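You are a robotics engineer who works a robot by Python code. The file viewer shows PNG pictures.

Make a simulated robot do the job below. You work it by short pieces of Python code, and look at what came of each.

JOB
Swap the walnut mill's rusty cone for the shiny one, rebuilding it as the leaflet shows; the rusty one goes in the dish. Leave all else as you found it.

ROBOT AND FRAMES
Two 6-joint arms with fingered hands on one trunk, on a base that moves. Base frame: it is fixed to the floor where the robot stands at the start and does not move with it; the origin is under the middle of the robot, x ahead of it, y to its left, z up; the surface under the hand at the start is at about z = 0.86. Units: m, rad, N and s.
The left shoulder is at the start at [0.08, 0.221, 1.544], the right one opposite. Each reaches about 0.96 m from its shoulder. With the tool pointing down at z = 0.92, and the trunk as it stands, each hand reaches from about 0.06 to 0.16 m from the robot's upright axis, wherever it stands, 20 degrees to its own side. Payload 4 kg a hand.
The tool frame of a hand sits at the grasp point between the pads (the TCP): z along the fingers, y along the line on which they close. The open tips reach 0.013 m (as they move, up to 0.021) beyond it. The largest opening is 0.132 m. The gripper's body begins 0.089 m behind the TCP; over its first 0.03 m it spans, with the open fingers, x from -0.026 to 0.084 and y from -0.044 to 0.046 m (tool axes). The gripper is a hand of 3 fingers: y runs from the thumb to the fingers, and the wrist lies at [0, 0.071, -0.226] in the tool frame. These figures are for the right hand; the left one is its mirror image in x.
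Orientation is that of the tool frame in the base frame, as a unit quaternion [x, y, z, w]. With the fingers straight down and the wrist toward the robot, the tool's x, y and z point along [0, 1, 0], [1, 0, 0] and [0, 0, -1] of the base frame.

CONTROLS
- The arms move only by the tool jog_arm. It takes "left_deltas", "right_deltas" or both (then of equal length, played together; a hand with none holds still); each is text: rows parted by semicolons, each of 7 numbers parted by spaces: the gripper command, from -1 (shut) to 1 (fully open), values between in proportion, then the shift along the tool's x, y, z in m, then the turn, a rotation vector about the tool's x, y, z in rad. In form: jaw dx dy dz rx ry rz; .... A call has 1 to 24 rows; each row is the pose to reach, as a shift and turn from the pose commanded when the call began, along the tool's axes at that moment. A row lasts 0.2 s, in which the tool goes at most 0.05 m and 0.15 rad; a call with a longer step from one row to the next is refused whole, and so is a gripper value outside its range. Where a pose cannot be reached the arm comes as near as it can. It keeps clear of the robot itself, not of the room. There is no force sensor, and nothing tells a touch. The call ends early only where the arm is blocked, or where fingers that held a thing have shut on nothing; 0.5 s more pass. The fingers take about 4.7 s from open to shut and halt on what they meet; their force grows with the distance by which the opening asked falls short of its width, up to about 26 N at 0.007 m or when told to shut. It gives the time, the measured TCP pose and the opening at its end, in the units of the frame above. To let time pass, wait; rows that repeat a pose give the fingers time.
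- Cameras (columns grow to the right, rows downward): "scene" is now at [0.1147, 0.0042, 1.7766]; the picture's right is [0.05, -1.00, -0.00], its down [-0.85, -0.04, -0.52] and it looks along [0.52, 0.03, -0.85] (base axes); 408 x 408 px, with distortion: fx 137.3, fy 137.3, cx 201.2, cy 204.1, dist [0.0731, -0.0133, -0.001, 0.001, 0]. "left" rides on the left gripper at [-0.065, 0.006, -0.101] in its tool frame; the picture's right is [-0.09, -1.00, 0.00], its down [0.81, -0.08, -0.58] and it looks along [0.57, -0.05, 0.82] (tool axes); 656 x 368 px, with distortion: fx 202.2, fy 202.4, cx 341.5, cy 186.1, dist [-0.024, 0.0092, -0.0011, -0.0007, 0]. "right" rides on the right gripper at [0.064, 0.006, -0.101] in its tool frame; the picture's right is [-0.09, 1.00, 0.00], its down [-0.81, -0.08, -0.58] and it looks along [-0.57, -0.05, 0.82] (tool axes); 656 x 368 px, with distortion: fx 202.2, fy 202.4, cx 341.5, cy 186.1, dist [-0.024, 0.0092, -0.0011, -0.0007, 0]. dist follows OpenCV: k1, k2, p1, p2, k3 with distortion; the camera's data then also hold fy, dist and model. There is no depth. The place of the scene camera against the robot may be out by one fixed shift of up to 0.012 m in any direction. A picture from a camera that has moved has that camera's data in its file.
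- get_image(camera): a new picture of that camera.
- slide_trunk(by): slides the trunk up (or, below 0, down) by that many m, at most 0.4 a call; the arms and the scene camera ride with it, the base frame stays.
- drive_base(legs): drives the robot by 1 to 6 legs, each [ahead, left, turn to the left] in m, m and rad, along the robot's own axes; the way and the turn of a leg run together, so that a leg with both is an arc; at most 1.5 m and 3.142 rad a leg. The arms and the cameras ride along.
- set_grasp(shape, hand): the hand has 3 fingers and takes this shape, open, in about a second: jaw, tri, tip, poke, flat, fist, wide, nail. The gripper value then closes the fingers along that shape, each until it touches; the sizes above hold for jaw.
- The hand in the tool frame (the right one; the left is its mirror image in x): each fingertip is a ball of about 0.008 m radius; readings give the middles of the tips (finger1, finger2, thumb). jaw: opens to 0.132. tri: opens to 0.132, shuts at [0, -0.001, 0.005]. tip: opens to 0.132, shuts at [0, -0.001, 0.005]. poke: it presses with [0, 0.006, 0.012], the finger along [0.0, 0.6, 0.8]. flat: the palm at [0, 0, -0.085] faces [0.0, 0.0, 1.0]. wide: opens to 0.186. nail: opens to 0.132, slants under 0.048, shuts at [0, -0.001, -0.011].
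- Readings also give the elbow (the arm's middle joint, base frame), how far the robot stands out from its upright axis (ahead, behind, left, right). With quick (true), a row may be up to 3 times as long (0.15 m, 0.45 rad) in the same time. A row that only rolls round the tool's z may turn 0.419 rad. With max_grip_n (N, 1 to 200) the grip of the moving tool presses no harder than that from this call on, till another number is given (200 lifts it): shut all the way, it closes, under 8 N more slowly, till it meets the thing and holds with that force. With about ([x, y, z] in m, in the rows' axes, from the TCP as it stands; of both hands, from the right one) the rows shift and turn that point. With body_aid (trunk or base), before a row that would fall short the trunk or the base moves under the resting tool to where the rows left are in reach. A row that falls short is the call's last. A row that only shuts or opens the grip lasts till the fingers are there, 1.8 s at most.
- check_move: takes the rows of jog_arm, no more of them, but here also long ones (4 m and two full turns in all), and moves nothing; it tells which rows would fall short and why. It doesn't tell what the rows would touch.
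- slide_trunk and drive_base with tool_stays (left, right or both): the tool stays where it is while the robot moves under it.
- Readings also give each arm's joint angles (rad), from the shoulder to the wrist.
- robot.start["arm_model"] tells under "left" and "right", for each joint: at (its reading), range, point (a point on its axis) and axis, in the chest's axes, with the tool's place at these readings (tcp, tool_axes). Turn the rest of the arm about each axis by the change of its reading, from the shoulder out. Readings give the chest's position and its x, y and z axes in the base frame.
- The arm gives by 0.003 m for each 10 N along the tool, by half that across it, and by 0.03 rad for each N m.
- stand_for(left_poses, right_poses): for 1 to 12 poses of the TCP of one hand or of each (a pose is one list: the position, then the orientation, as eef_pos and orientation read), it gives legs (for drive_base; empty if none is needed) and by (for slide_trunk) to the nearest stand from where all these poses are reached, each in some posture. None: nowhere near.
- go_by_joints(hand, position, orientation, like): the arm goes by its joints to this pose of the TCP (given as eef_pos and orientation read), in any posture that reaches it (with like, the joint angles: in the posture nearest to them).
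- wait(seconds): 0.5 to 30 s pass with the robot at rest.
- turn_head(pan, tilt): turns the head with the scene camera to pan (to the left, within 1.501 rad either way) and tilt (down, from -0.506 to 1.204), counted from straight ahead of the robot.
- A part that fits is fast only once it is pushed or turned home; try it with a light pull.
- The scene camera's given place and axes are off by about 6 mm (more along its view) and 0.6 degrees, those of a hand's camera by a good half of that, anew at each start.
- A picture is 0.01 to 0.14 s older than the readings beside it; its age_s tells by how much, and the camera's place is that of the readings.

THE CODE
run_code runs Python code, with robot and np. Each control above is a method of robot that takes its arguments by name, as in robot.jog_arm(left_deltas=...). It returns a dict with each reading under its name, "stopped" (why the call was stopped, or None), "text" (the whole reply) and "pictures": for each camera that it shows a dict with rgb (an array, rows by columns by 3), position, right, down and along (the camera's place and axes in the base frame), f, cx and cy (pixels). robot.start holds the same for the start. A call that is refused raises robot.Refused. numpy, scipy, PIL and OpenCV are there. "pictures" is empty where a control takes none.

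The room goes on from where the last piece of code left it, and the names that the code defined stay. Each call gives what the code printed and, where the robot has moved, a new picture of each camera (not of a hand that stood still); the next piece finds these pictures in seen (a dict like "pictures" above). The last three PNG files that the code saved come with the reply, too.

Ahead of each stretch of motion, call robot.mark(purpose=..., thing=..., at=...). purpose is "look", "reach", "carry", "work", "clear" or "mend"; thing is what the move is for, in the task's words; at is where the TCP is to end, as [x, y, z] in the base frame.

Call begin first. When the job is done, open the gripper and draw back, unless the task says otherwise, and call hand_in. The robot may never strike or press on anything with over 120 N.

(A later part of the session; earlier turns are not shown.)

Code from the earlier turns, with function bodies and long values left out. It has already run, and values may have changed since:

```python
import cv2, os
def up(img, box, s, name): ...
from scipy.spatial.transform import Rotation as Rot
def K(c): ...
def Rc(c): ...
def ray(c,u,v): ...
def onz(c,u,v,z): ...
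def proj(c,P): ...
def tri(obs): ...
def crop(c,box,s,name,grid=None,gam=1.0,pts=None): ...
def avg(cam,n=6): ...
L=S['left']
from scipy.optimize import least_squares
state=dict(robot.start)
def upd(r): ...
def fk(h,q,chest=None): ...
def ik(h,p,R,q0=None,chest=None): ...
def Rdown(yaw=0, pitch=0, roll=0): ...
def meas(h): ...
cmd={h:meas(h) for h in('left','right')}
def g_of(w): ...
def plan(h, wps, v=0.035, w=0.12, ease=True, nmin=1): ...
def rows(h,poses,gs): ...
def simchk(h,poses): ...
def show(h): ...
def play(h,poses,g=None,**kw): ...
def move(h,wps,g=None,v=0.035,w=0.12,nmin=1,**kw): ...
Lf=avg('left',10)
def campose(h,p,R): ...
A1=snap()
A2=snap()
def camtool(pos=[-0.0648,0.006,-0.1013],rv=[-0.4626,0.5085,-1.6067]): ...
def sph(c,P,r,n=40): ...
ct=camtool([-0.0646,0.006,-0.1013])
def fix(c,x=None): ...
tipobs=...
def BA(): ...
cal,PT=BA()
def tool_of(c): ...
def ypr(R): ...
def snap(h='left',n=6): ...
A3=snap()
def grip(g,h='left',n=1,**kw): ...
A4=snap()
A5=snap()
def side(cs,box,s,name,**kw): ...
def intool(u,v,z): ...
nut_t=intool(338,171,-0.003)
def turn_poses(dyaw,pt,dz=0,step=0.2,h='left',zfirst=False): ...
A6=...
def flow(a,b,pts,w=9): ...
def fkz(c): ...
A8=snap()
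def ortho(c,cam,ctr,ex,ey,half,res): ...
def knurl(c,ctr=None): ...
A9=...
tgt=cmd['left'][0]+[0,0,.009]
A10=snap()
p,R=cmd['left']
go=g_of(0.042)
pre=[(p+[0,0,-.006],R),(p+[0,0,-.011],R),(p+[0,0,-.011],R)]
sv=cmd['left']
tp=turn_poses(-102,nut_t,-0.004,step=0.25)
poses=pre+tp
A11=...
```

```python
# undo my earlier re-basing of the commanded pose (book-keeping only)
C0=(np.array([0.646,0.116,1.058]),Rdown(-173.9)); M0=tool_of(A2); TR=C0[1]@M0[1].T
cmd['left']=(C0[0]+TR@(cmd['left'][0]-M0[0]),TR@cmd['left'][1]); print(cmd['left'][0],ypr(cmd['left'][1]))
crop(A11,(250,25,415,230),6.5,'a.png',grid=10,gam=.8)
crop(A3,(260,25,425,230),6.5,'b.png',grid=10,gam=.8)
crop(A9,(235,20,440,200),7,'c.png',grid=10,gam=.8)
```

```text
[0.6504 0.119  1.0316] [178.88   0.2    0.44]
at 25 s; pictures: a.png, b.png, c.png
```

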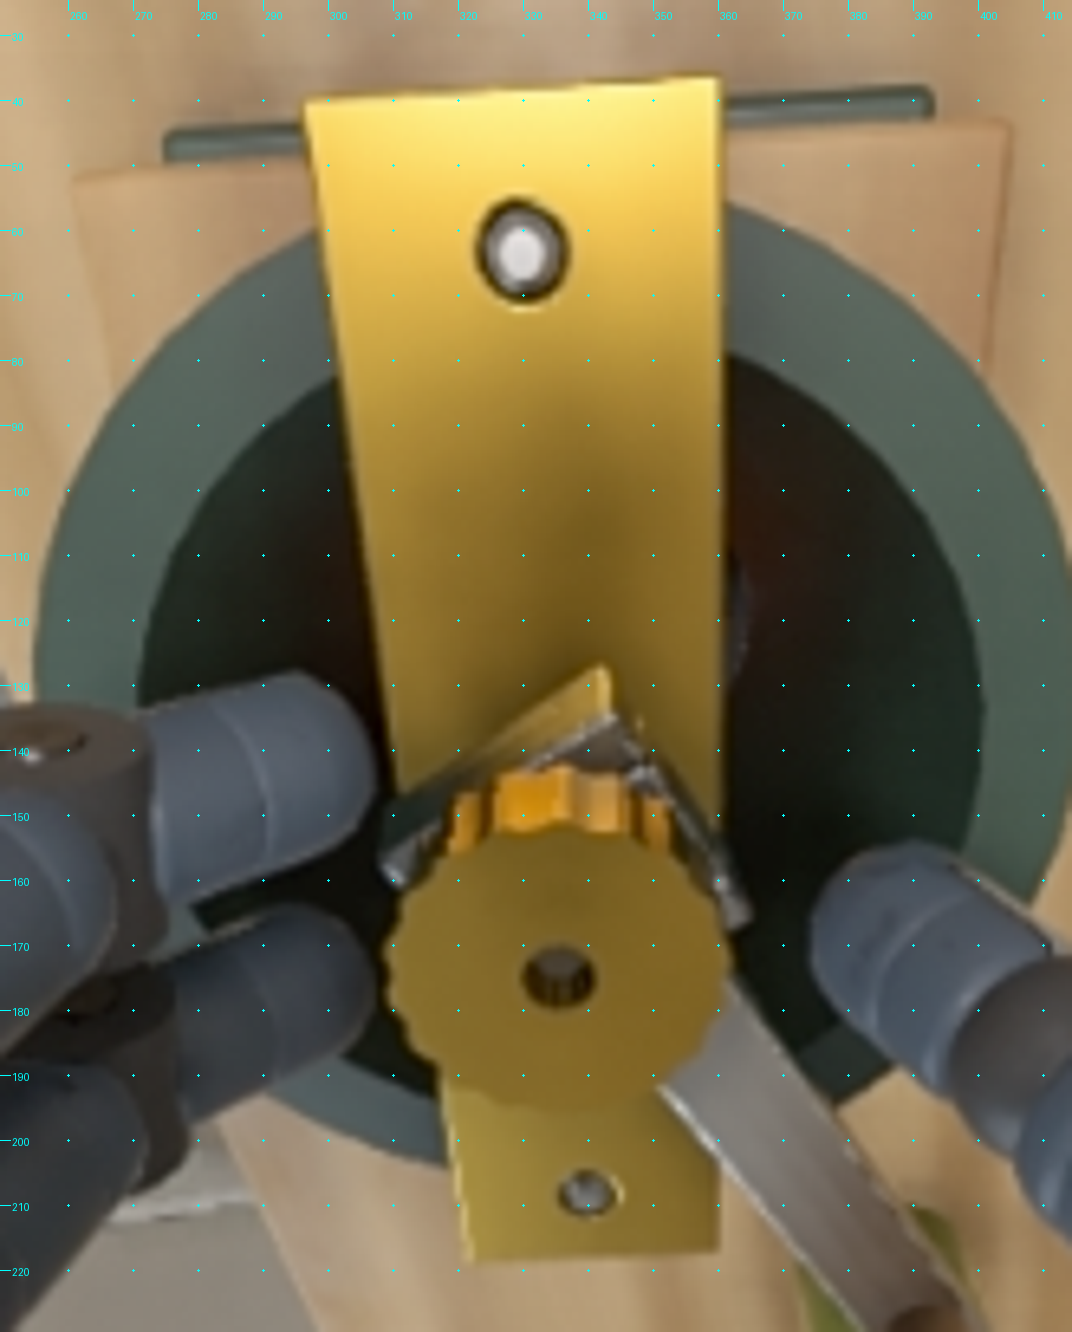

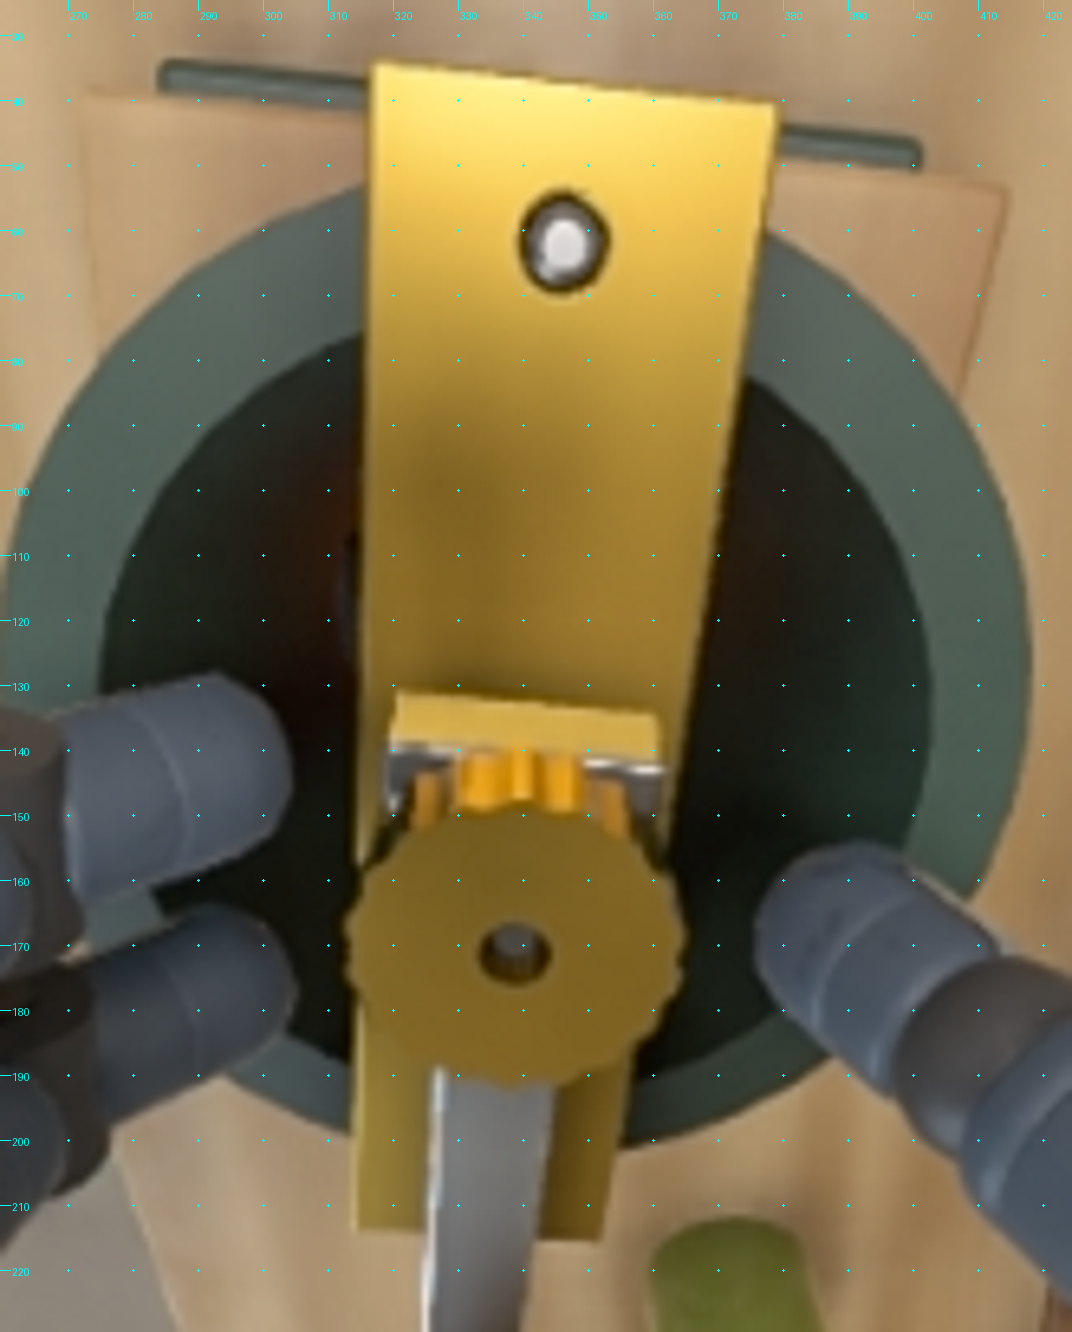

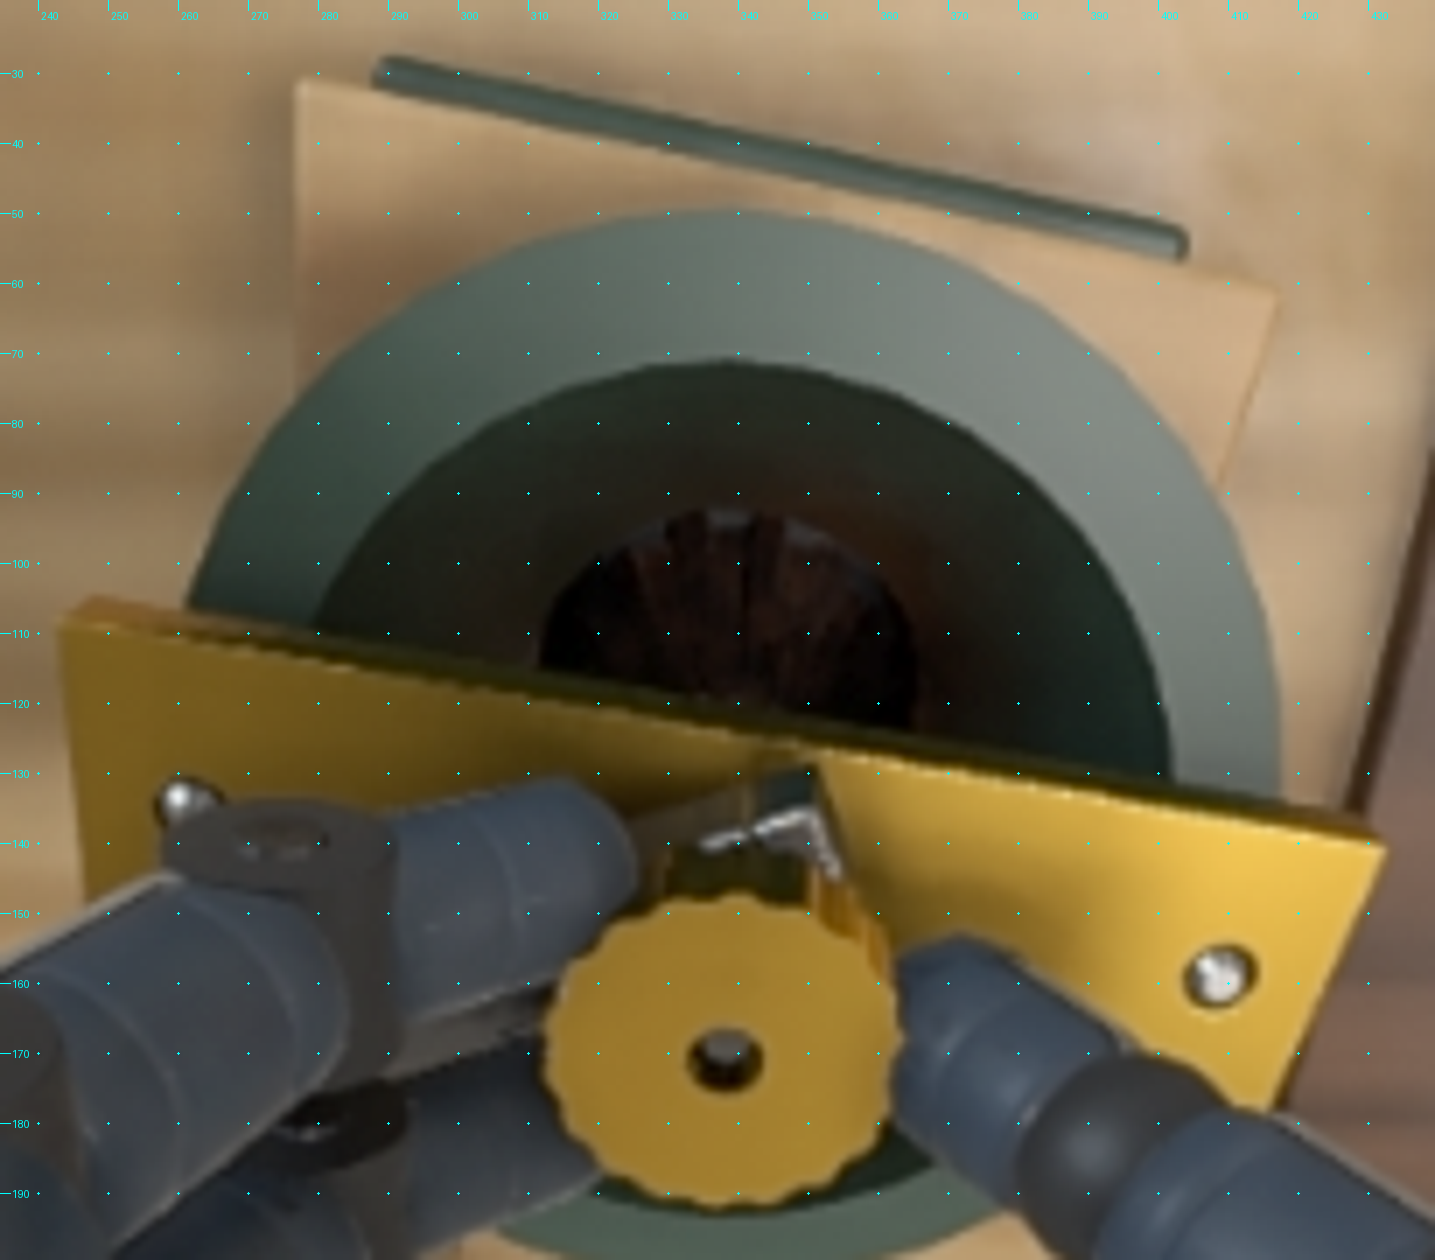

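```python
# mill frame: a = ahead (short axis of bridge), b = left
par0=dict(cx=.6472,cy=.119,yaw=np.radians(6),bw=.0167,bl=.064,bz=1.009,pr=.0525,box=.0593,boxz=.9386,base=.065,basez=.865,nz0=1.04,nz1=1.04,bzb=1.0007,
 ctx=.5567,cty=.3081,ctz=.954,mx=.768,my=.286,mz=.869,lx=.858,ly=.308,lz=.865,l2x=.74,l2y=.71)
def mp(P,a,b,z):
    c,s=np.cos(P['yaw']),np.sin(P['yaw']); return np.array([P['cx']+a*c-b*s,P['cy']+a*s+b*c,z])
def feat(P,n):
    if n=='pinL': return mp(P,0,P['pr'],P['bz'])
    if n=='pinR': return mp(P,0,-P['pr'],P['bz'])
    if n in('nz0','nz1'): return mp(P,0,0,P[n])
    if n=='cone': return np.array([P['ctx'],P['cty'],P['ctz']])
    if n=='mat': return np.array([P['mx'],P['my'],P['mz']])
    if n=='leaf': return np.array([P['lx'],P['ly'],P['lz']])
    if n=='leaf2': return np.array([P['l2x'],P['l2y'],P['lz']])
    sa=1 if n[-2]=='F' else -1; sb=1 if n[-1]=='L' else -1
    k=n[:-2]
    if k=='br': return mp(P,sa*P['bw'],sb*P['bl'],P['bz'])
    if k=='brb': return mp(P,sa*P['bw'],sb*P['bl'],P['bzb'])
    return mp(P,sa*P[k],sb*P[k],P[k+'z'])
views=[(L,dict(pinL=(594,111.5),brFL=(514.5,138),brNL=(644,154.3),boxFL=(429.5,94),cone=(559.7,302.6),mat=(361,157.5),brbFL=(510.8,132),leaf=(309.5,152.3),leaf2=(347,307.5))),
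(Lf,dict(leaf=(190.5,13),leaf2=(489.5,47.5))),
(A1,dict(pinL=(287,231.7),brFL=(302.8,230),brNL=(277.2,221.8),brNR=(254.5,272.3),nz0=(270.2,273.2),baseNL=(272,154.7),baseFL=(336.5,181.3),boxFL=(332,207.5),boxNL=(260.5,181),cone=(278,91.2),mat=(395.5,162.3),brbFL=(303.5,225.5),leaf=(437.5,175))),
(A2,dict(pinL=(353.5,54.5),brFL=(382.5,36.5),brNL=(329.3,30.5),brNR=(321.5,193.3),brFR=(355.7,195.5),nz0=(346.2,148.7),baseNL=(294.5,30),baseFL=(402,42.5),boxFL=(414,49.5),boxNL=(286,35))),
(A3,dict(pinL=(346.2,61.9),brNL=(316.8,34),brFL=(379.2,40.7),brNR=(313.3,213.6),brFR=(351.9,215.6),nz0=(338.7,171.3),boxFL=(414.6,53.6),boxNL=(271.8,38),baseNL=(284.3,33.5),baseFL=(401.3,45.8))),
(A9,dict(pinL=(408.8,159),brNL=(432.5,140.7),brNR=(242.8,107.8),brbNR=(247,104.3),nz1=(338,171),boxNR=(276.7,30.6),boxNL=(417.5,61.5),baseNR=(288.7,27.2),baseNL=(404.3,52.2),cone=(584.3,81.3),leaf=(400.7,233.5),leaf2=(603,231))),
(A11,dict(pinL=(329.8,63.4),pinR=(339.7,208.1),brNL=(296.2,40.2),brFL=(360.4,36.3),brNR=(321.3,218.9),brFR=(360.2,217.2),nz1=(335.4,174.9),boxNL=(260.2,51.8),boxFL=(405,43.2),baseNL=(274.8,44.7),baseFL=(392.7,37.5)))]
def pert(c,x):
    # perturb the tool pose about the TCP
    p,R=tool_of(c); Q=Rot.from_rotvec(x[3:]).as_matrix(); d=dict(c); d['position']=p+x[:3]+Q@(c['position']-p)
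    for k in('right','down','along'): d[k]=Q@c[k]
    return d
def BA2():
    ks=list(par0); nk=len(ks); X0=np.r_[cal,.008,[par0[k] for k in ks],np.zeros(6*len(views))]
    def f(x):
        res=list(x[:3]/.004)+list(x[3:6]/.005)+[(x[6]-.008)/.0005]; c=fix(ct,x)
        for t,pp in tipobs:
            for u,v in pp:
                o,d=ray(c,u,v); res.append((np.linalg.norm(np.cross(np.array(t)-o,d))-x[6])/.0008)
        P=dict(zip(ks,x[7:7+nk]))
        for i,(cc,ob) in enumerate(views):
            e=x[7+nk+6*i:13+nk+6*i]; res+=list(e[:3]/.0008)+list(e[3:]/.0025)
            res+=list(((proj(fix(pert(cc,e),x),[feat(P,n) for n in ob])-np.array(list(ob.values())))/.45).ravel())
        return np.array(res)
    s=least_squares(f,X0,x_scale=.001,loss='soft_l1',max_nfev=25); sd=np.sqrt(np.diag(np.linalg.inv(s.jac.T@s.jac)))
    print('cal',s.x[:7],'sd',sd[:7],'rms',np.sqrt(np.mean(s.fun**2)),'max',abs(s.fun).max())
    P=dict(zip(ks,s.x[7:7+nk])); print({k:(round(float(P[k]),4),round(float(d),4)) for k,d in zip(ks,sd[7:])})
    E=s.x[7+nk:].reshape(-1,6)
    for (c,_),e in zip(views,E): p,R=tool_of(pert(c,e)); c['e']=e; print(e,p,ypr(R))
    return s.x[:6],P
cal,MP=BA2(); print(fix(ct)['position'],np.degrees(MP['yaw']))
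```

```text
cal [ 0.0004  0.005   0.0001 -0.0047  0.0005  0.0046  0.008 ] sd [0.0004 0.0005 0.0008 0.0018 0.0018 0.0021 0.0003] rms 0.635435220666643 max 4.701196815121551
{'cx': (0.6473, 0.0005), 'cy': (0.1194, 0.0005), 'yaw': (0.1052, 0.0027), 'bw': (0.0168, 0.0001), 'bl': (0.0638, 0.0003), 'bz': (1.0093, 0.0011), 'pr': (0.0524, 0.0003), 'box': (0.0594, 0.0003), 'boxz': (0.9389, 0.0014), 'base': (0.0649, 0.0004), 'basez': (0.8665, 0.0018), 'nz0': (1.0406, 0.0011), 'nz1': (1.0407, 0.0011), 'bzb': (1.0007, 0.0012), 'ctx': (0.5568, 0.0006), 'cty': (0.3085, 0.0007), 'ctz': (0.956, 0.0013), 'mx': (0.7685, 0.0011), 'my': (0.2866, 0.0009), 'mz': (0.8706, 0.002), 'lx': (0.8586, 0.0013), 'ly': (0.3087, 0.0008), 'lz': (0.8647, 0.0018), 'l2x': (0.7417, 0.0016), 'l2y': (0.7137, 0.0025)}
[ 0.0008 -0.      0.0012  0.0002 -0.0007  0.0017] [0.7288 0.2215 1.0137] [-0.06 27.39 -0.02]
[-0.     -0.0001 -0.0002  0.0002  0.0003 -0.0011] [0.7302 0.4911 1.1161] [-74.01  30.12   8.45]
[-0.0002 -0.0001 -0.     -0.0001  0.0007  0.0012] [0.6235 0.3298 1.0877] [-152.16    0.03   -0.1 ]
[ 0.      0.0004 -0.      0.0017 -0.0003 -0.0006] [0.6441 0.1166 1.0624] [-173.82   -0.19   -0.34]
[-0.001   0.0002 -0.0005  0.0001 -0.0001  0.0024] [0.6484 0.1196 1.0369] [-174.18    0.22    0.17]
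[ 0.0001 -0.0007 -0.0008  0.0004 -0.001  -0.    ] [0.6471 0.1209 1.0369] [-79.2   -0.11   0.34]
[ 0.0002  0.0002  0.0007 -0.0007 -0.0007 -0.0118] [0.6502 0.12   1.0336] [178.15   0.48   0.54]
[-0.0605  0.0052 -0.1041] 6.025855750985385
at 25 s; pictures: none, as the robot has not moved
```

```python
print(onz(fix(A11),335.4,174.9,1.041))
AX=np.array([0.6473,0.1193])
def nutpose(yaw,z):
    R=Rdown(yaw); o=R@np.array([0.0003,0.0013,0]); return (np.array([AX[0]-o[0],AX[1]-o[1],z]),R)
def stroke(y0,y1,z0,z1,n=8): 
    wt=np.ones(n);wt[0]=wt[-1]=.5; s=np.cumsum(wt)/wt.sum()
    return [nutpose(y0+(y1-y0)*t,z0+(z1-z0)*t) for t in s]
robot.mark(purpose='work',thing='cap nut of the walnut mill',at=[0.647,0.12,1.04])
r=play('left',[nutpose(-182,1.0375)],g_of(0.036))
r=grip(-1,max_grip_n=18)
B0=snap()
poses=stroke(-182,-78,1.0385,1.040)
if simchk('left',poses):
    r=play('left',poses)
    B1=snap(); fkz(B1); print(knurl(B0),knurl(B1),state['chest axes'])
    side([B0,B1],(250,15,430,285),4.3,'a.png',grid=10,gam=.8)
    side([A9,B0,B1],(305,130,370,200),8,'b.png',gam=.6)
```

```text
[0.6471 0.1199 1.041 ]
left t 26.2 pos [0.6493 0.1184 1.0389] err mm [ 0.7 -1.2  1.4] rot err [-0.0014  0.0014 -0.0019] w 0.0366 stopped None
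left t 27.9 pos [0.6497 0.1184 1.0386] err mm [ 1.1 -1.2  1.1] rot err [-0.0014  0.0014 -0.0019] w 0.0222 stopped None
tool(cam) [0.6484 0.1186 1.0394] [177.84  -0.18   0.03] | cmd [0.6486 0.1196 1.0375] [178.   0.   0.] | meas [0.6497 0.1184 1.0386] [177.89  -0.08  -0.08] tips [[-0.0113, 0.0171, 0.0059], [0.0118, 0.0183, 0.0044], [0.0001, -0.0191, 0.0047]]
n 8 maxerr 0.0000 qmin [-0.3   0.37  0.    0.99 -0.71 -1.95 -2.82] qmax [-0.21  0.67  0.    1.48 -0.21 -1.18 -1.24]
left t 30.1 pos [0.6464 0.1184 1.0386] err mm [-0.3 -2.1 -1.4] rot err [ 0.0022 -0.0018 -0.0012] w 0.0226 stopped None
tool(cam) [0.6461 0.1209 1.0397] [-78.16   0.12  -0.04] | cmd [0.6467 0.1205 1.04  ] [-78.   0.   0.] | meas [0.6464 0.1184 1.0386] [-78.07   0.1    0.13] tips [[-0.012, 0.0165, 0.0047], [0.0118, 0.0183, 0.0044], [0.0, -0.0195, 0.0031]]
fk [0.6458 0.1199 1.0396] [-78.13   0.44  -0.05]
(1181, np.float32(-4.3)) (2726, np.float32(-4.5)) [[1.0, 0.0, -0.0042], [0.0001, 1.0, 0.0005], [0.0042, -0.0005, 1.0]]
at 30 s; pictures: scene, left, a.png, b.png
```

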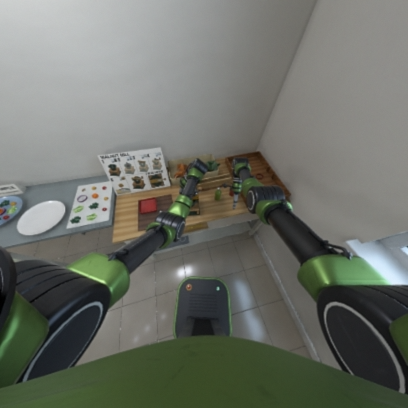

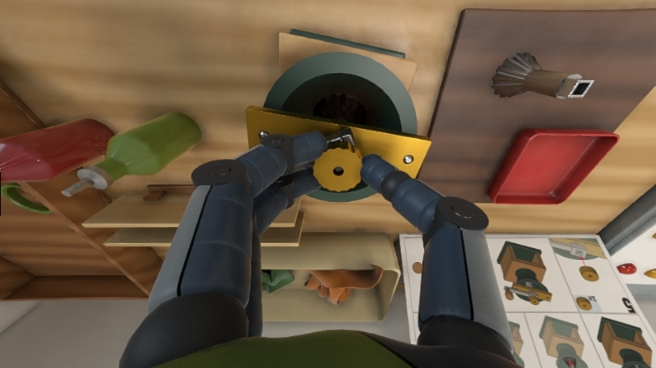

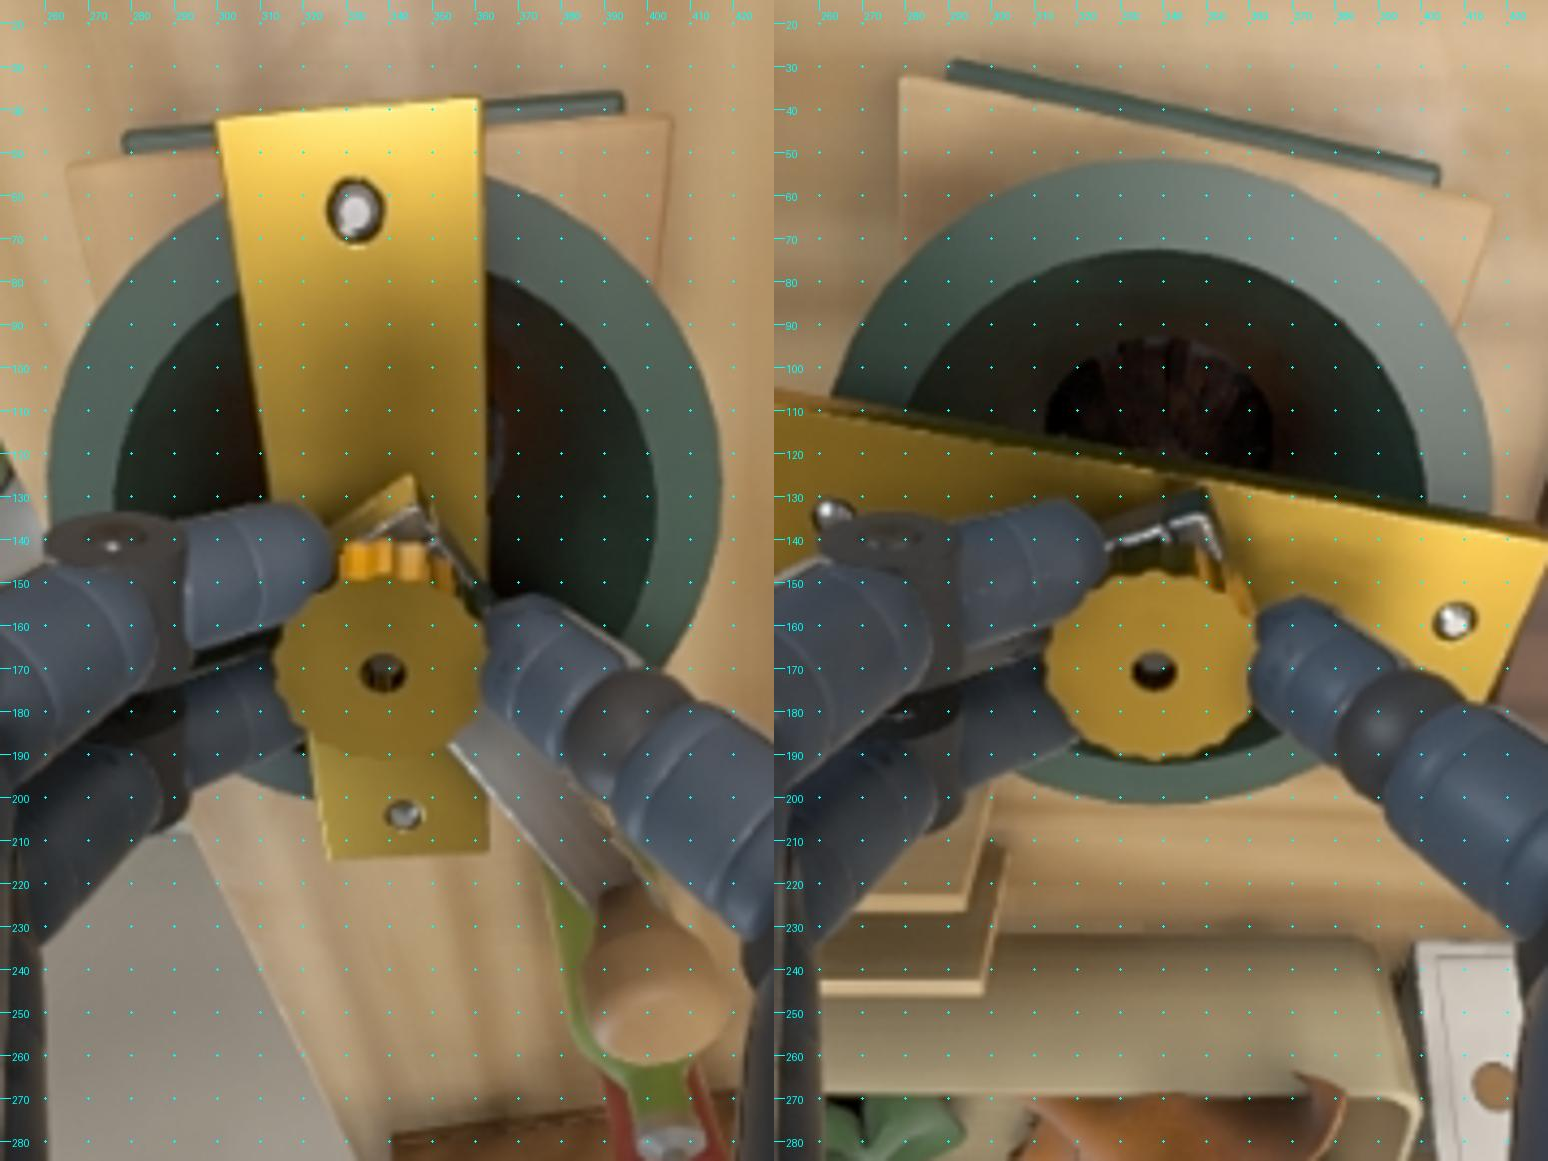

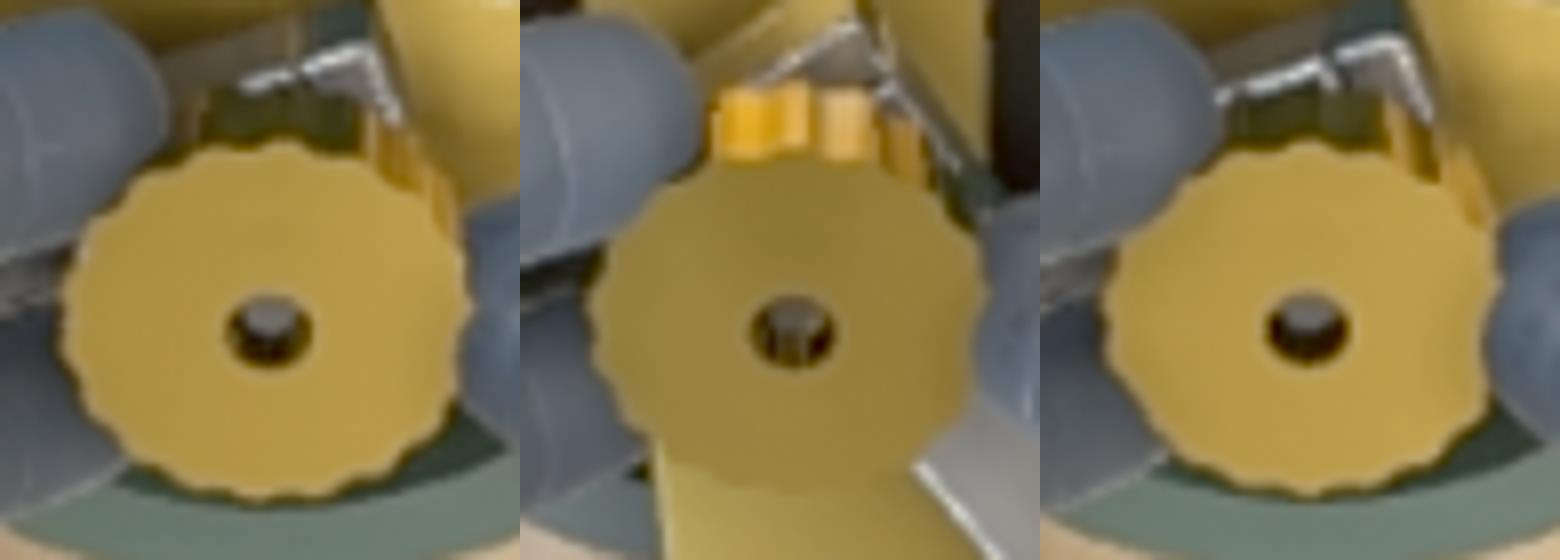

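```python
def fkp(h='left'):
    p,R,_=fk(h,state[h+'_joint angles'],(np.array([0.0059+(state['chest axes'][2][0]-.0038)*1.4,-0.0002,1.5433]),np.array(state['chest axes']).T)); return p+[.0037,.0008,-.0027]
z0=fkp()[2]
r=play('left',[nutpose(-78,1.042),nutpose(-78,1.0435)])
z1=fkp()[2]; print(z0,z1,state['chest axes'][2])
B2=snap()
side([B1,B2],(305,130,370,200),10,'b.png',gam=.6)
```

```text
left t 30.9 pos [0.6457 0.1189 1.0406] err mm [-1.  -1.6 -2.9] rot err [-0.0022  0.0018 -0.0012] w 0.022 stopped None
1.039375282078462 1.0393940693744896 [0.005, -0.0005, 1.0]
tool(cam) [0.6461 0.1204 1.04  ] [-78.22  -0.09  -0.06] | cmd [0.6467 0.1205 1.0435] [-78.   0.   0.] | meas [0.6457 0.1189 1.0406] [-78.07  -0.1   -0.13] tips [[-0.0121, 0.0168, 0.005], [0.0118, 0.0183, 0.0044], [0.0, -0.0195, 0.0031]]
at 31 s; pictures: scene, b.png
```

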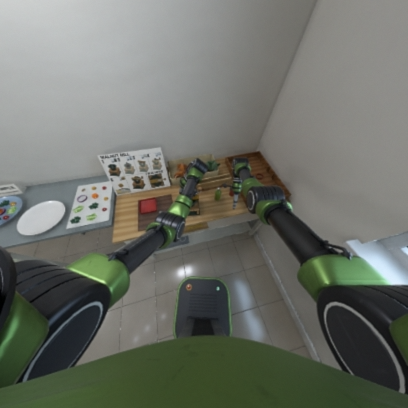

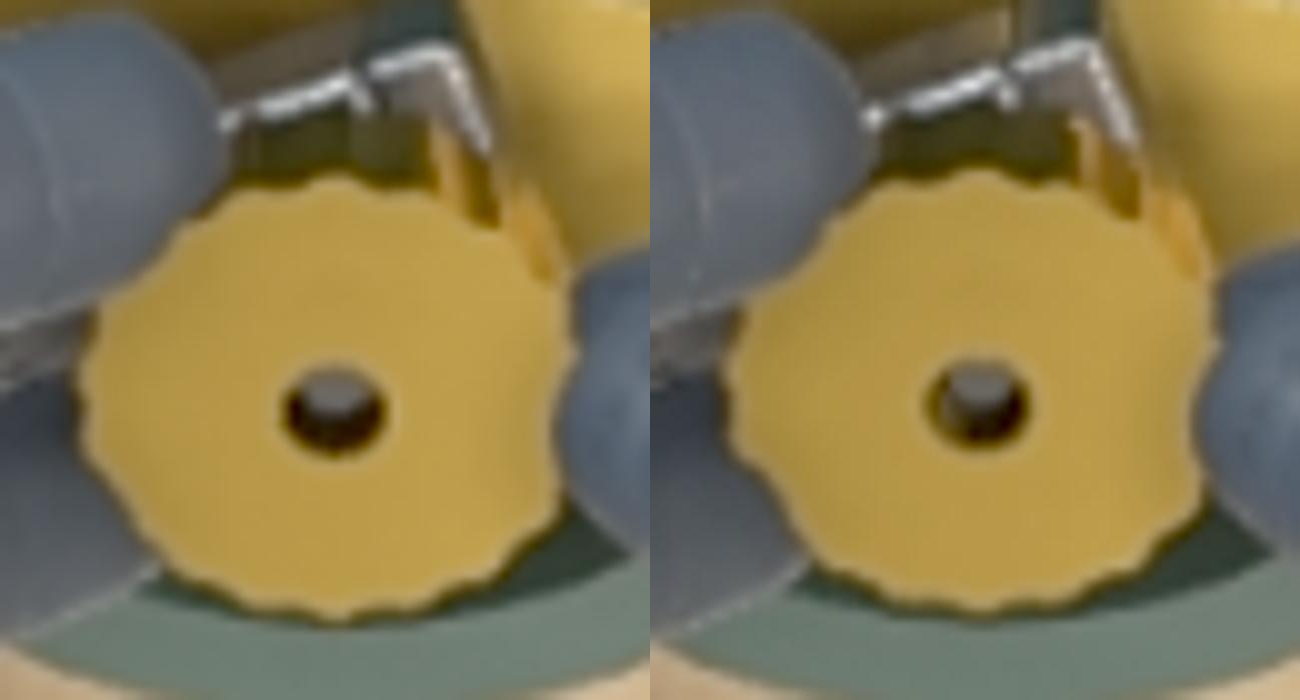

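```python
turned=199
def unscrew(zg):
    global turned
    go=g_of(0.035)
    robot.mark(purpose='work',thing='cap nut of the walnut mill',at=list(nutpose(-78,zg+.004)[0]))
    a=nutpose(-78,zg+.001)
    bk=stroke(-78,-182,zg,zg,7)
    play('left',[a,a]+bk,[-1,go]+[go]*7)
    grip(-1); z0=fkp()[2]
    play('left',stroke(-182,-78,z0+.001,z0+.0042)); z1=fkp()[2]; turned+=104
    print('turned',turned,'z',z0,z1,'rise mm',round((z1-z0)*1e3,1),state['chest axes'][2])
    return z1-z0
d=unscrew(1.0375)
B3=snap(); print(knurl(B3))
side([A9,B1,B3],(305,120,370,200),8,'b.png',gam=.6)
```

```text
left t 34.1 pos [0.6486 0.1193 1.0386] err mm [-0.  -0.3  1.1] rot err [ 0.0014 -0.0014 -0.0019] w 0.0357 stopped None
left t 35.9 pos [0.6466 0.1193 1.0389] err mm [-2.  -0.3  1.4] rot err [0.    0.    0.001] w 0.0231 stopped None
left t 38.1 pos [0.6457 0.1177 1.0403] err mm [-1.  -2.8 -2.7] rot err [0.004  0.0004 0.001 ] w 0.0223 stopped None
turned 303 z 1.0387663240002425 1.0403901149624417 rise mm 1.6 [0.0048, -0.0008, 1.0]
tool(cam) [0.6449 0.1198 1.0401] [-77.91   0.2    0.09] | cmd [0.6467 0.1205 1.043 ] [-78.   0.   0.] | meas [0.6457 0.1177 1.0403] [-77.94  -0.02   0.23] tips [[-0.012, 0.0151, 0.0046], [0.0115, 0.0169, 0.0049], [-0.0001, -0.0205, 0.0034]]
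(957, np.float32(8.6))
at 38 s; pictures: scene, b.png
```

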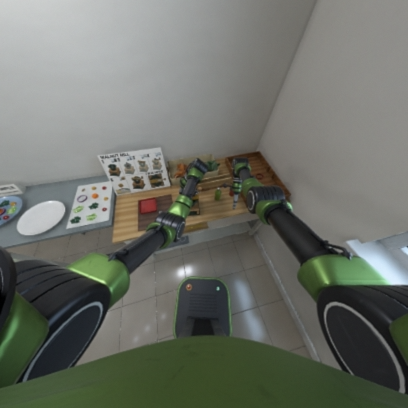

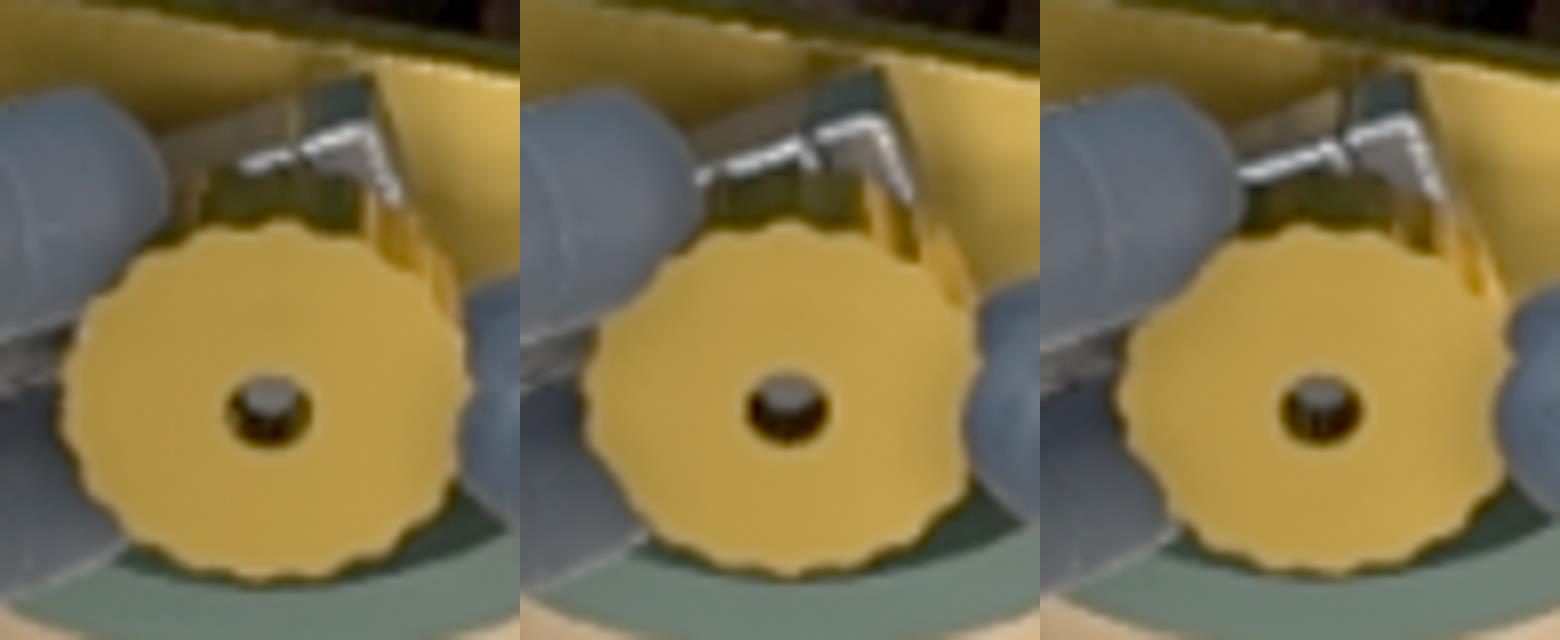

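```python
from scipy.ndimage import map_coordinates
def find_edges(img,uv,nrm,rng=2.5,thr=5):
    s=np.arange(-rng-.5,rng+.51,.25); P=uv[:,None,:]+s[None,:,None]*nrm[:,None,:]
    I=np.stack([map_coordinates(img[...,k],[P[...,1],P[...,0]],order=1,mode='nearest') for k in range(3)],-1)
    G=np.linalg.norm(I[:,4:]-I[:,:-4],axis=2); ss=s[2:-2]; k=G.argmax(1); g=G.max(1)
    W=np.clip(G-.5*g[:,None],0,None)*(abs(ss[None]-ss[k][:,None])<1.3); off=(W*ss).sum(1)/(W.sum(1)+1e-9)
    ok=(g>thr)&(k>0)&(k<len(ss)-1)&(uv[:,0]>3)&(uv[:,0]<652)&(uv[:,1]>3)&(uv[:,1]<364)
    return uv+off[:,None]*nrm,ok
def circ(ctr,r,n=90,a0=0,a1=360,R=np.eye(3)):
    t=np.radians(np.linspace(a0,a1,n,endpoint=False)); z=0*t
    return np.array(ctr)+r*np.c_[np.cos(t),np.sin(t),z]@R.T,np.c_[-np.sin(t),np.cos(t),z]@R.T
def seg(a,b,n=20,m=.06):
    a=np.array(a);b=np.array(b);t=np.linspace(m,1-m,n)[:,None]; return a+t*(b-a),np.repeat([(b-a)/np.linalg.norm(b-a)],n,0)
def cat(ls): return np.vstack([l[0] for l in ls]),np.vstack([l[1] for l in ls])
def edgefit(cs,model,x0,sig,rngs=(3,2,1.5),thr=6,mask=None):
    # model(x)-> list of (cam,P,T), one for each picture in cs
    x0=np.array(x0,float); x=x0.copy(); sig=np.array(sig,float); imgs=[c['rgb'].astype(float) for c in cs]
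    for rng in rngs:
        D=[]
        for img,(cam,P,T) in zip(imgs,model(x)):
            uv=proj(cam,P); t=proj(cam,P+1e-4*T)-uv; t/=np.linalg.norm(t,axis=1)[:,None]; n=np.c_[-t[:,1],t[:,0]]
            e,ok=find_edges(img,uv,n,rng,thr)
            if mask is not None: ok&=mask(uv)
            D.append((e,ok,n))
        def f(x): return np.concatenate([(((proj(cam,P)-e)*n).sum(1)[ok])/.3 for (cam,P,T),(e,ok,n) in zip(model(x),D)]+[(x-x0)/sig])
        s=least_squares(f,x,x_scale=sig,loss='cauchy',max_nfev=20); x=s.x
    sd=np.sqrt(np.diag(np.linalg.pinv(s.jac.T@s.jac)))
    return x,sd,float(np.median(abs(s.fun))*.3),[proj(cam,P)[ok] for (cam,P,T),(e,ok,n) in zip(model(x),D)]
RZ=1.0007
def m_rim(c):
    return lambda x:[(fix(pert(c,c['e'])),*cat([circ([x[0],x[1],RZ],x[2],180),circ([x[0],x[1],RZ],x[3],150)]))]
for c in (A2,A3,A9,A11): print(edgefit([c],m_rim(c),[.6473,.1194,.058,.047],[.003]*4,(5,3,2,1.5))[:3])
```

```text
(array([0.6473, 0.1193, 0.0579, 0.0468]), array([0., 0., 0., 0.]), 0.08763972196545566)
(array([0.6474, 0.1193, 0.0579, 0.0468]), array([0., 0., 0., 0.]), 0.10942261992061465)
(array([0.6472, 0.1196, 0.0576, 0.0466]), array([0., 0., 0., 0.]), 0.11405616585383062)
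(array([0.6474, 0.1194, 0.0578, 0.0468]), array([0., 0., 0., 0.]), 0.12687939708072238)
at 38 s; pictures: none, as the robot has not moved
```

```python
RO,RI=.0578,.0468
def mill_edges(P,bridge=True):
    ls=[circ(mp(P,0,0,RZ),RO,140),circ(mp(P,0,0,RZ),RI,120)]
    o=['NL','FL','FR','NR']
    for k in (['br'] if bridge else [])+['box']:
        for i in range(4): ls.append(seg(feat(P,k+o[i]),feat(P,k+o[(i+1)%4]),20))
    return cat(ls)
def locate(c,bridge=True,verbose=True,yaw0=None):
    # hand pose relative to the mill (axis fixed at MP cx,cy); mill yaw free
    def m(x):
        P=dict(MP); P['yaw']=x[6]; return [(fix(pert(c,x[:6])),*mill_edges(P,bridge))]
    x,sd,res,uv=edgefit([c],m,[0]*6+[MP['yaw'] if yaw0 is None else yaw0],[.0015]*3+[.0015]*3+[.02],(4,2.5,1.5))
    c['e']=x[:6]; c['uv']=uv[0]; p,R=tool_of(pert(c,x[:6])); c['loc']=(p,R)
    if verbose: print('located',p,ypr(R),'mill yaw %.2f'%np.degrees(x[6]),'res %.2f'%res,'e',x[:6])
    return fix(pert(c,x[:6])),x[6]
for n,c in dict(A3=A3,A4=A4,A5=A5,A6=A6,A8=A8,A9=A9,A10=A10,A11=A11,B0=B0,B1=B1,B2=B2,B3=B3).items():
    cam,yw=locate(c,verbose=False); R=c['loc'][1]
    def m(x):
        ctr=mp(MP,0,0,x[0])+x[1]*R[:,1]; return [(cam,*cat([circ(ctr,x[2],144),circ(ctr,x[3],30)]))]
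    x,sd,res,uv=edgefit([c],m,[1.041,0,.0147,.0033],[.003,.001,.001,.001],(3,2,2))
    print(n,c['loc'][0],ypr(R),'mill yaw %.2f'%np.degrees(yw),'nut',(x*1000).round(2),round(res,2))
```

```text
A3 [0.6482 0.12   1.0364] [-174.32    0.29   -0.39] mill yaw 5.95 nut [1039.64   -0.07   14.99    3.25] 0.25
A4 [0.6484 0.1197 1.0361] [-174.36    0.35   -0.36] mill yaw 6.15 nut [1039.59    0.15   14.82    3.18] 0.25
A5 [0.6486 0.1198 1.0367] [-174.37    0.24   -0.28] mill yaw 6.13 nut [1039.69    0.24   14.79    3.24] 0.27
A6 [0.648  0.1207 1.0365] [-129.34    0.37    0.24] mill yaw 6.02 nut [1040.54    0.04   14.69    3.19] 0.23
A8 [0.6478 0.1207 1.0378] [-129.05    0.07    0.38] mill yaw 6.07 nut [1040.64    0.07   14.68    3.19] 0.25
A9 [0.6467 0.1207 1.037 ] [-79.2    0.37   0.35] mill yaw 6.06 nut [1040.22   -0.     14.87    3.15] 0.24
A10 [0.6467 0.121  1.0392] [-79.25   1.18   0.28] mill yaw 6.69 nut [1040.12    0.03   14.83    3.16] 0.27
A11 [0.6499 0.1203 1.0334] [178.83   0.79   0.14] mill yaw 6.93 nut [1040.08    0.26   14.88    3.22] 0.28
B0 [0.6481 0.1208 1.0387] [177.84   0.16  -0.33] mill yaw 6.93 nut [1040.24    0.28   14.71    3.18] 0.25
B1 [0.6456 0.1206 1.0393] [-78.17   0.69   0.02] mill yaw 6.96 nut [1040.4    -0.11   14.82    3.14] 0.24
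B2 [0.6456 0.1209 1.0401] [-78.23   0.47  -0.04] mill yaw 6.79 nut [1040.49   -0.06   14.79    3.18] 0.26
B3 [0.6453 0.1193 1.0405] [-77.92   0.58   0.26] mill yaw 6.92 nut [1040.76   -0.03   14.79    3.13] 0.23
at 38 s; pictures: none, as the robot has not moved
```

```python
MP['yaw']=np.radians(6.92)
def nutz(c,z0=1.041):
    cam,yw=locate(c,verbose=False); R=c['loc'][1]; best=None
    def m(x):
        ctr=mp(MP,0,0,x[0])+x[1]*R[:,1]; return [(cam,*cat([circ(ctr,x[2],144),circ(ctr,x[3],30)]))]
    x,sd,res,uv=edgefit([c],m,[z0,0,.0148,.0032],[.003,.001,.0005,.0005],(4,3,2,2))
    print(c['loc'][0],ypr(R),'mill yaw %.2f'%np.degrees(yw),'nut',(x*1000).round(2),round(res,2)); return x[0]
zn=1.0408
for i in range(3):
    d=unscrew(1.037); B4=snap(); z=nutz(B4,zn+.001)
    if d>.003 or z-zn>.0012: print('FREE?'); break
    zn=z
side([B3,B4],(305,120,370,200),10,'b.png',gam=.6)
```

```text
left t 41.4 pos [0.6477 0.1196 1.0391] err mm [-0.9  0.   2.1] rot err [ 0.0028 -0.0029  0.001 ] w 0.0357 stopped None
left t 44.2 pos [0.648  0.1211 1.0394] err mm [-0.6  1.5  2.4] rot err [ 0.0028 -0.      0.001 ] w 0.0235 stopped None
left t 46.7 pos [0.6436 0.1164 1.0399] err mm [-3.1 -4.1 -2.3] rot err [-0.0022  0.0018 -0.0051] w 0.0222 stopped None
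turned 407 z 1.0380424033498854 1.0392035018925148 rise mm 1.2 [0.0044, -0.0006, 1.0]
tool(cam) [0.6439 0.1181 1.04  ] [-78.37  -0.14  -0.15] | cmd [0.6467 0.1205 1.0422] [-78.   0.   0.] | meas [0.6436 0.1164 1.0399] [-78.29  -0.1   -0.13] tips [[-0.011, 0.0146, 0.0048], [0.0119, 0.0174, 0.0048], [-0.0004, -0.0197, 0.003]]
[0.6438 0.1191 1.0396] [-78.37   0.37  -0.09] mill yaw 6.77 nut [1041.     -0.13   14.82    3.11] 0.24
left t 50.5 pos [0.6482 0.1193 1.037 ] err mm [-0.4 -0.3  0. ] rot err [-0.007   0.0015  0.001 ] w 0.0354 stopped None
left t 52.0 pos [0.6478 0.1196 1.0369] err mm [-0.8  0.  -0.1] rot err [-0.007   0.0015  0.001 ] w 0.0231 stopped None
left t 54.2 pos [0.6432 0.118  1.0388] err mm [-3.5 -2.5 -2.7] rot err [-0.0004  0.004  -0.0051] w 0.0229 stopped None
turned 511 z 1.037270649340026 1.0392699424120126 rise mm 2.0 [0.0044, -0.001, 1.0]
tool(cam) [0.6454 0.1198 1.0375] [-78.24  -0.16  -0.01] | cmd [0.6467 0.1205 1.0415] [-78.   0.   0.] | meas [0.6432 0.118  1.0388] [-78.29  -0.23  -0.02] tips [[-0.0118, 0.0155, 0.0048], [0.012, 0.0197, 0.0061], [0.0002, -0.0204, 0.0025]]
[0.6442 0.1195 1.0391] [-78.24   0.4    0.29] mill yaw 6.96 nut [1041.24    0.04   14.86    3.13] 0.23
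left t 57.5 pos [0.647  0.1197 1.038 ] err mm [-1.6  0.1  1. ] rot err [ 0.0042 -0.0015 -0.0019] w 0.0356 stopped None
left t 59.0 pos [0.6471 0.1201 1.0377] err mm [-1.5  0.5  0.7] rot err [0.0043 0.0013 0.001 ] w 0.0228 stopped None
left t 61.2 pos [0.644  0.1182 1.0397] err mm [-2.7 -2.3 -3.6] rot err [0.    0.    0.001] w 0.0217 stopped None
turned 615 z 1.0390549923614105 1.039954898060138 rise mm 0.9 [0.0044, -0.0008, 1.0]
tool(cam) [0.6443 0.118  1.0409] [-77.88  -0.02  -0.03] | cmd [0.6467 0.1205 1.0433] [-78.   0.   0.] | meas [0.644  0.1182 1.0397] [-77.94   0.     0.  ] tips [[-0.0125, 0.0157, 0.0052], [0.0125, 0.0191, 0.0058], [0.0003, -0.0197, 0.0031]]
[0.6441 0.1196 1.0397] [-77.88   0.52   0.3 ] mill yaw 6.89 nut [1041.51    0.18   14.87    3.15] 0.23
at 61 s; pictures: scene, b.png
```

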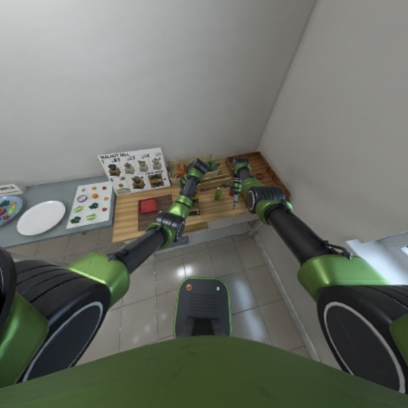

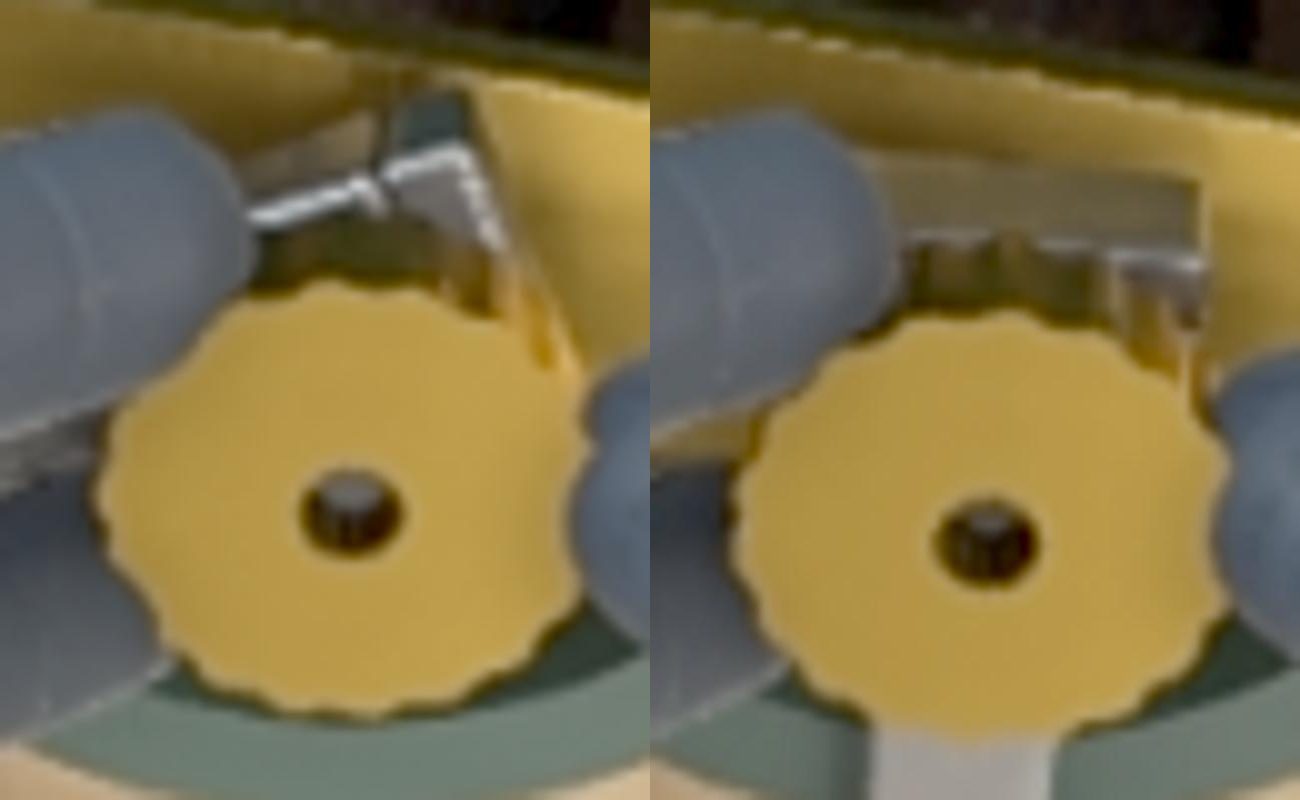

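```python
AX=AX+[0.0015,0.0005]
for i in range(2):
    d=unscrew(1.039); B5=snap(); z=nutz(B5,zn+.001)
    if d>.003 or z-zn>.0012: print('FREE?'); break
    zn=z
side([B4,B5],(305,120,370,200),10,'b.png',gam=.6); crop(B5,(0,0,656,368),2,'a.png')
```

```text
left t 64.4 pos [0.6484 0.1194 1.0397] err mm [-1.7 -0.7  0.7] rot err [ 0.0014 -0.0014 -0.0047] w 0.0358 stopped None
left t 66.9 pos [0.6484 0.1198 1.0395] err mm [-1.7 -0.3  0.5] rot err [ 0.0014  0.0014 -0.0019] w 0.0203 stopped None
left t 69.3 pos [0.6452 0.1184 1.0424] err mm [-3.  -2.6 -1.8] rot err [-0.0006  0.006   0.003 ] w 0.0194 stopped None
turned 719 z 1.040042732242776 1.0411367768596802 rise mm 1.1 [0.0045, -0.0005, 1.0]
tool(cam) [0.6445 0.1195 1.0425] [-77.99  -0.38  -0.03] | cmd [0.6482 0.121  1.0442] [-78.   0.   0.] | meas [0.6452 0.1184 1.0424] [-77.83  -0.34  -0.04] tips [[-0.0122, 0.0174, 0.0049], [0.0122, 0.0198, 0.0064], [-0.0001, -0.0179, 0.0042]]
[0.6443 0.1206 1.0411] [-77.98   0.13  -0.02] mill yaw 6.79 nut [1041.94   -0.04   14.83    3.13] 0.23
left t 72.7 pos [0.6494 0.1197 1.0414] err mm [-0.7 -0.4  2.4] rot err [-0.0057  0.0001 -0.0019] w 0.0349 stopped None
left t 74.4 pos [0.6488 0.1198 1.0402] err mm [-1.3 -0.3  1.2] rot err [-0.0057  0.0001 -0.0019] w 0.0214 stopped None
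left t 76.6 pos [0.6447 0.1192 1.0427] err mm [-3.5 -1.8 -2.9] rot err [-0.0006  0.006  -0.0012] w 0.0203 stopped None
turned 823 z 1.0413737465901036 1.0423734489782992 rise mm 1.0 [0.0046, -0.0004, 1.0]
tool(cam) [0.6447 0.1201 1.0429] [-78.11  -0.27   0.04] | cmd [0.6482 0.121  1.0456] [-78.   0.   0.] | meas [0.6447 0.1192 1.0427] [-78.07  -0.34  -0.04] tips [[-0.0115, 0.0177, 0.0038], [0.0118, 0.02, 0.0049], [0.0006, -0.0185, 0.0039]]
[0.6445 0.1209 1.0425] [-78.11   0.28   0.13] mill yaw 6.78 nut [1042.2    -0.04   14.78    3.09] 0.24
at 77 s; pictures: scene, b.png, a.png
```

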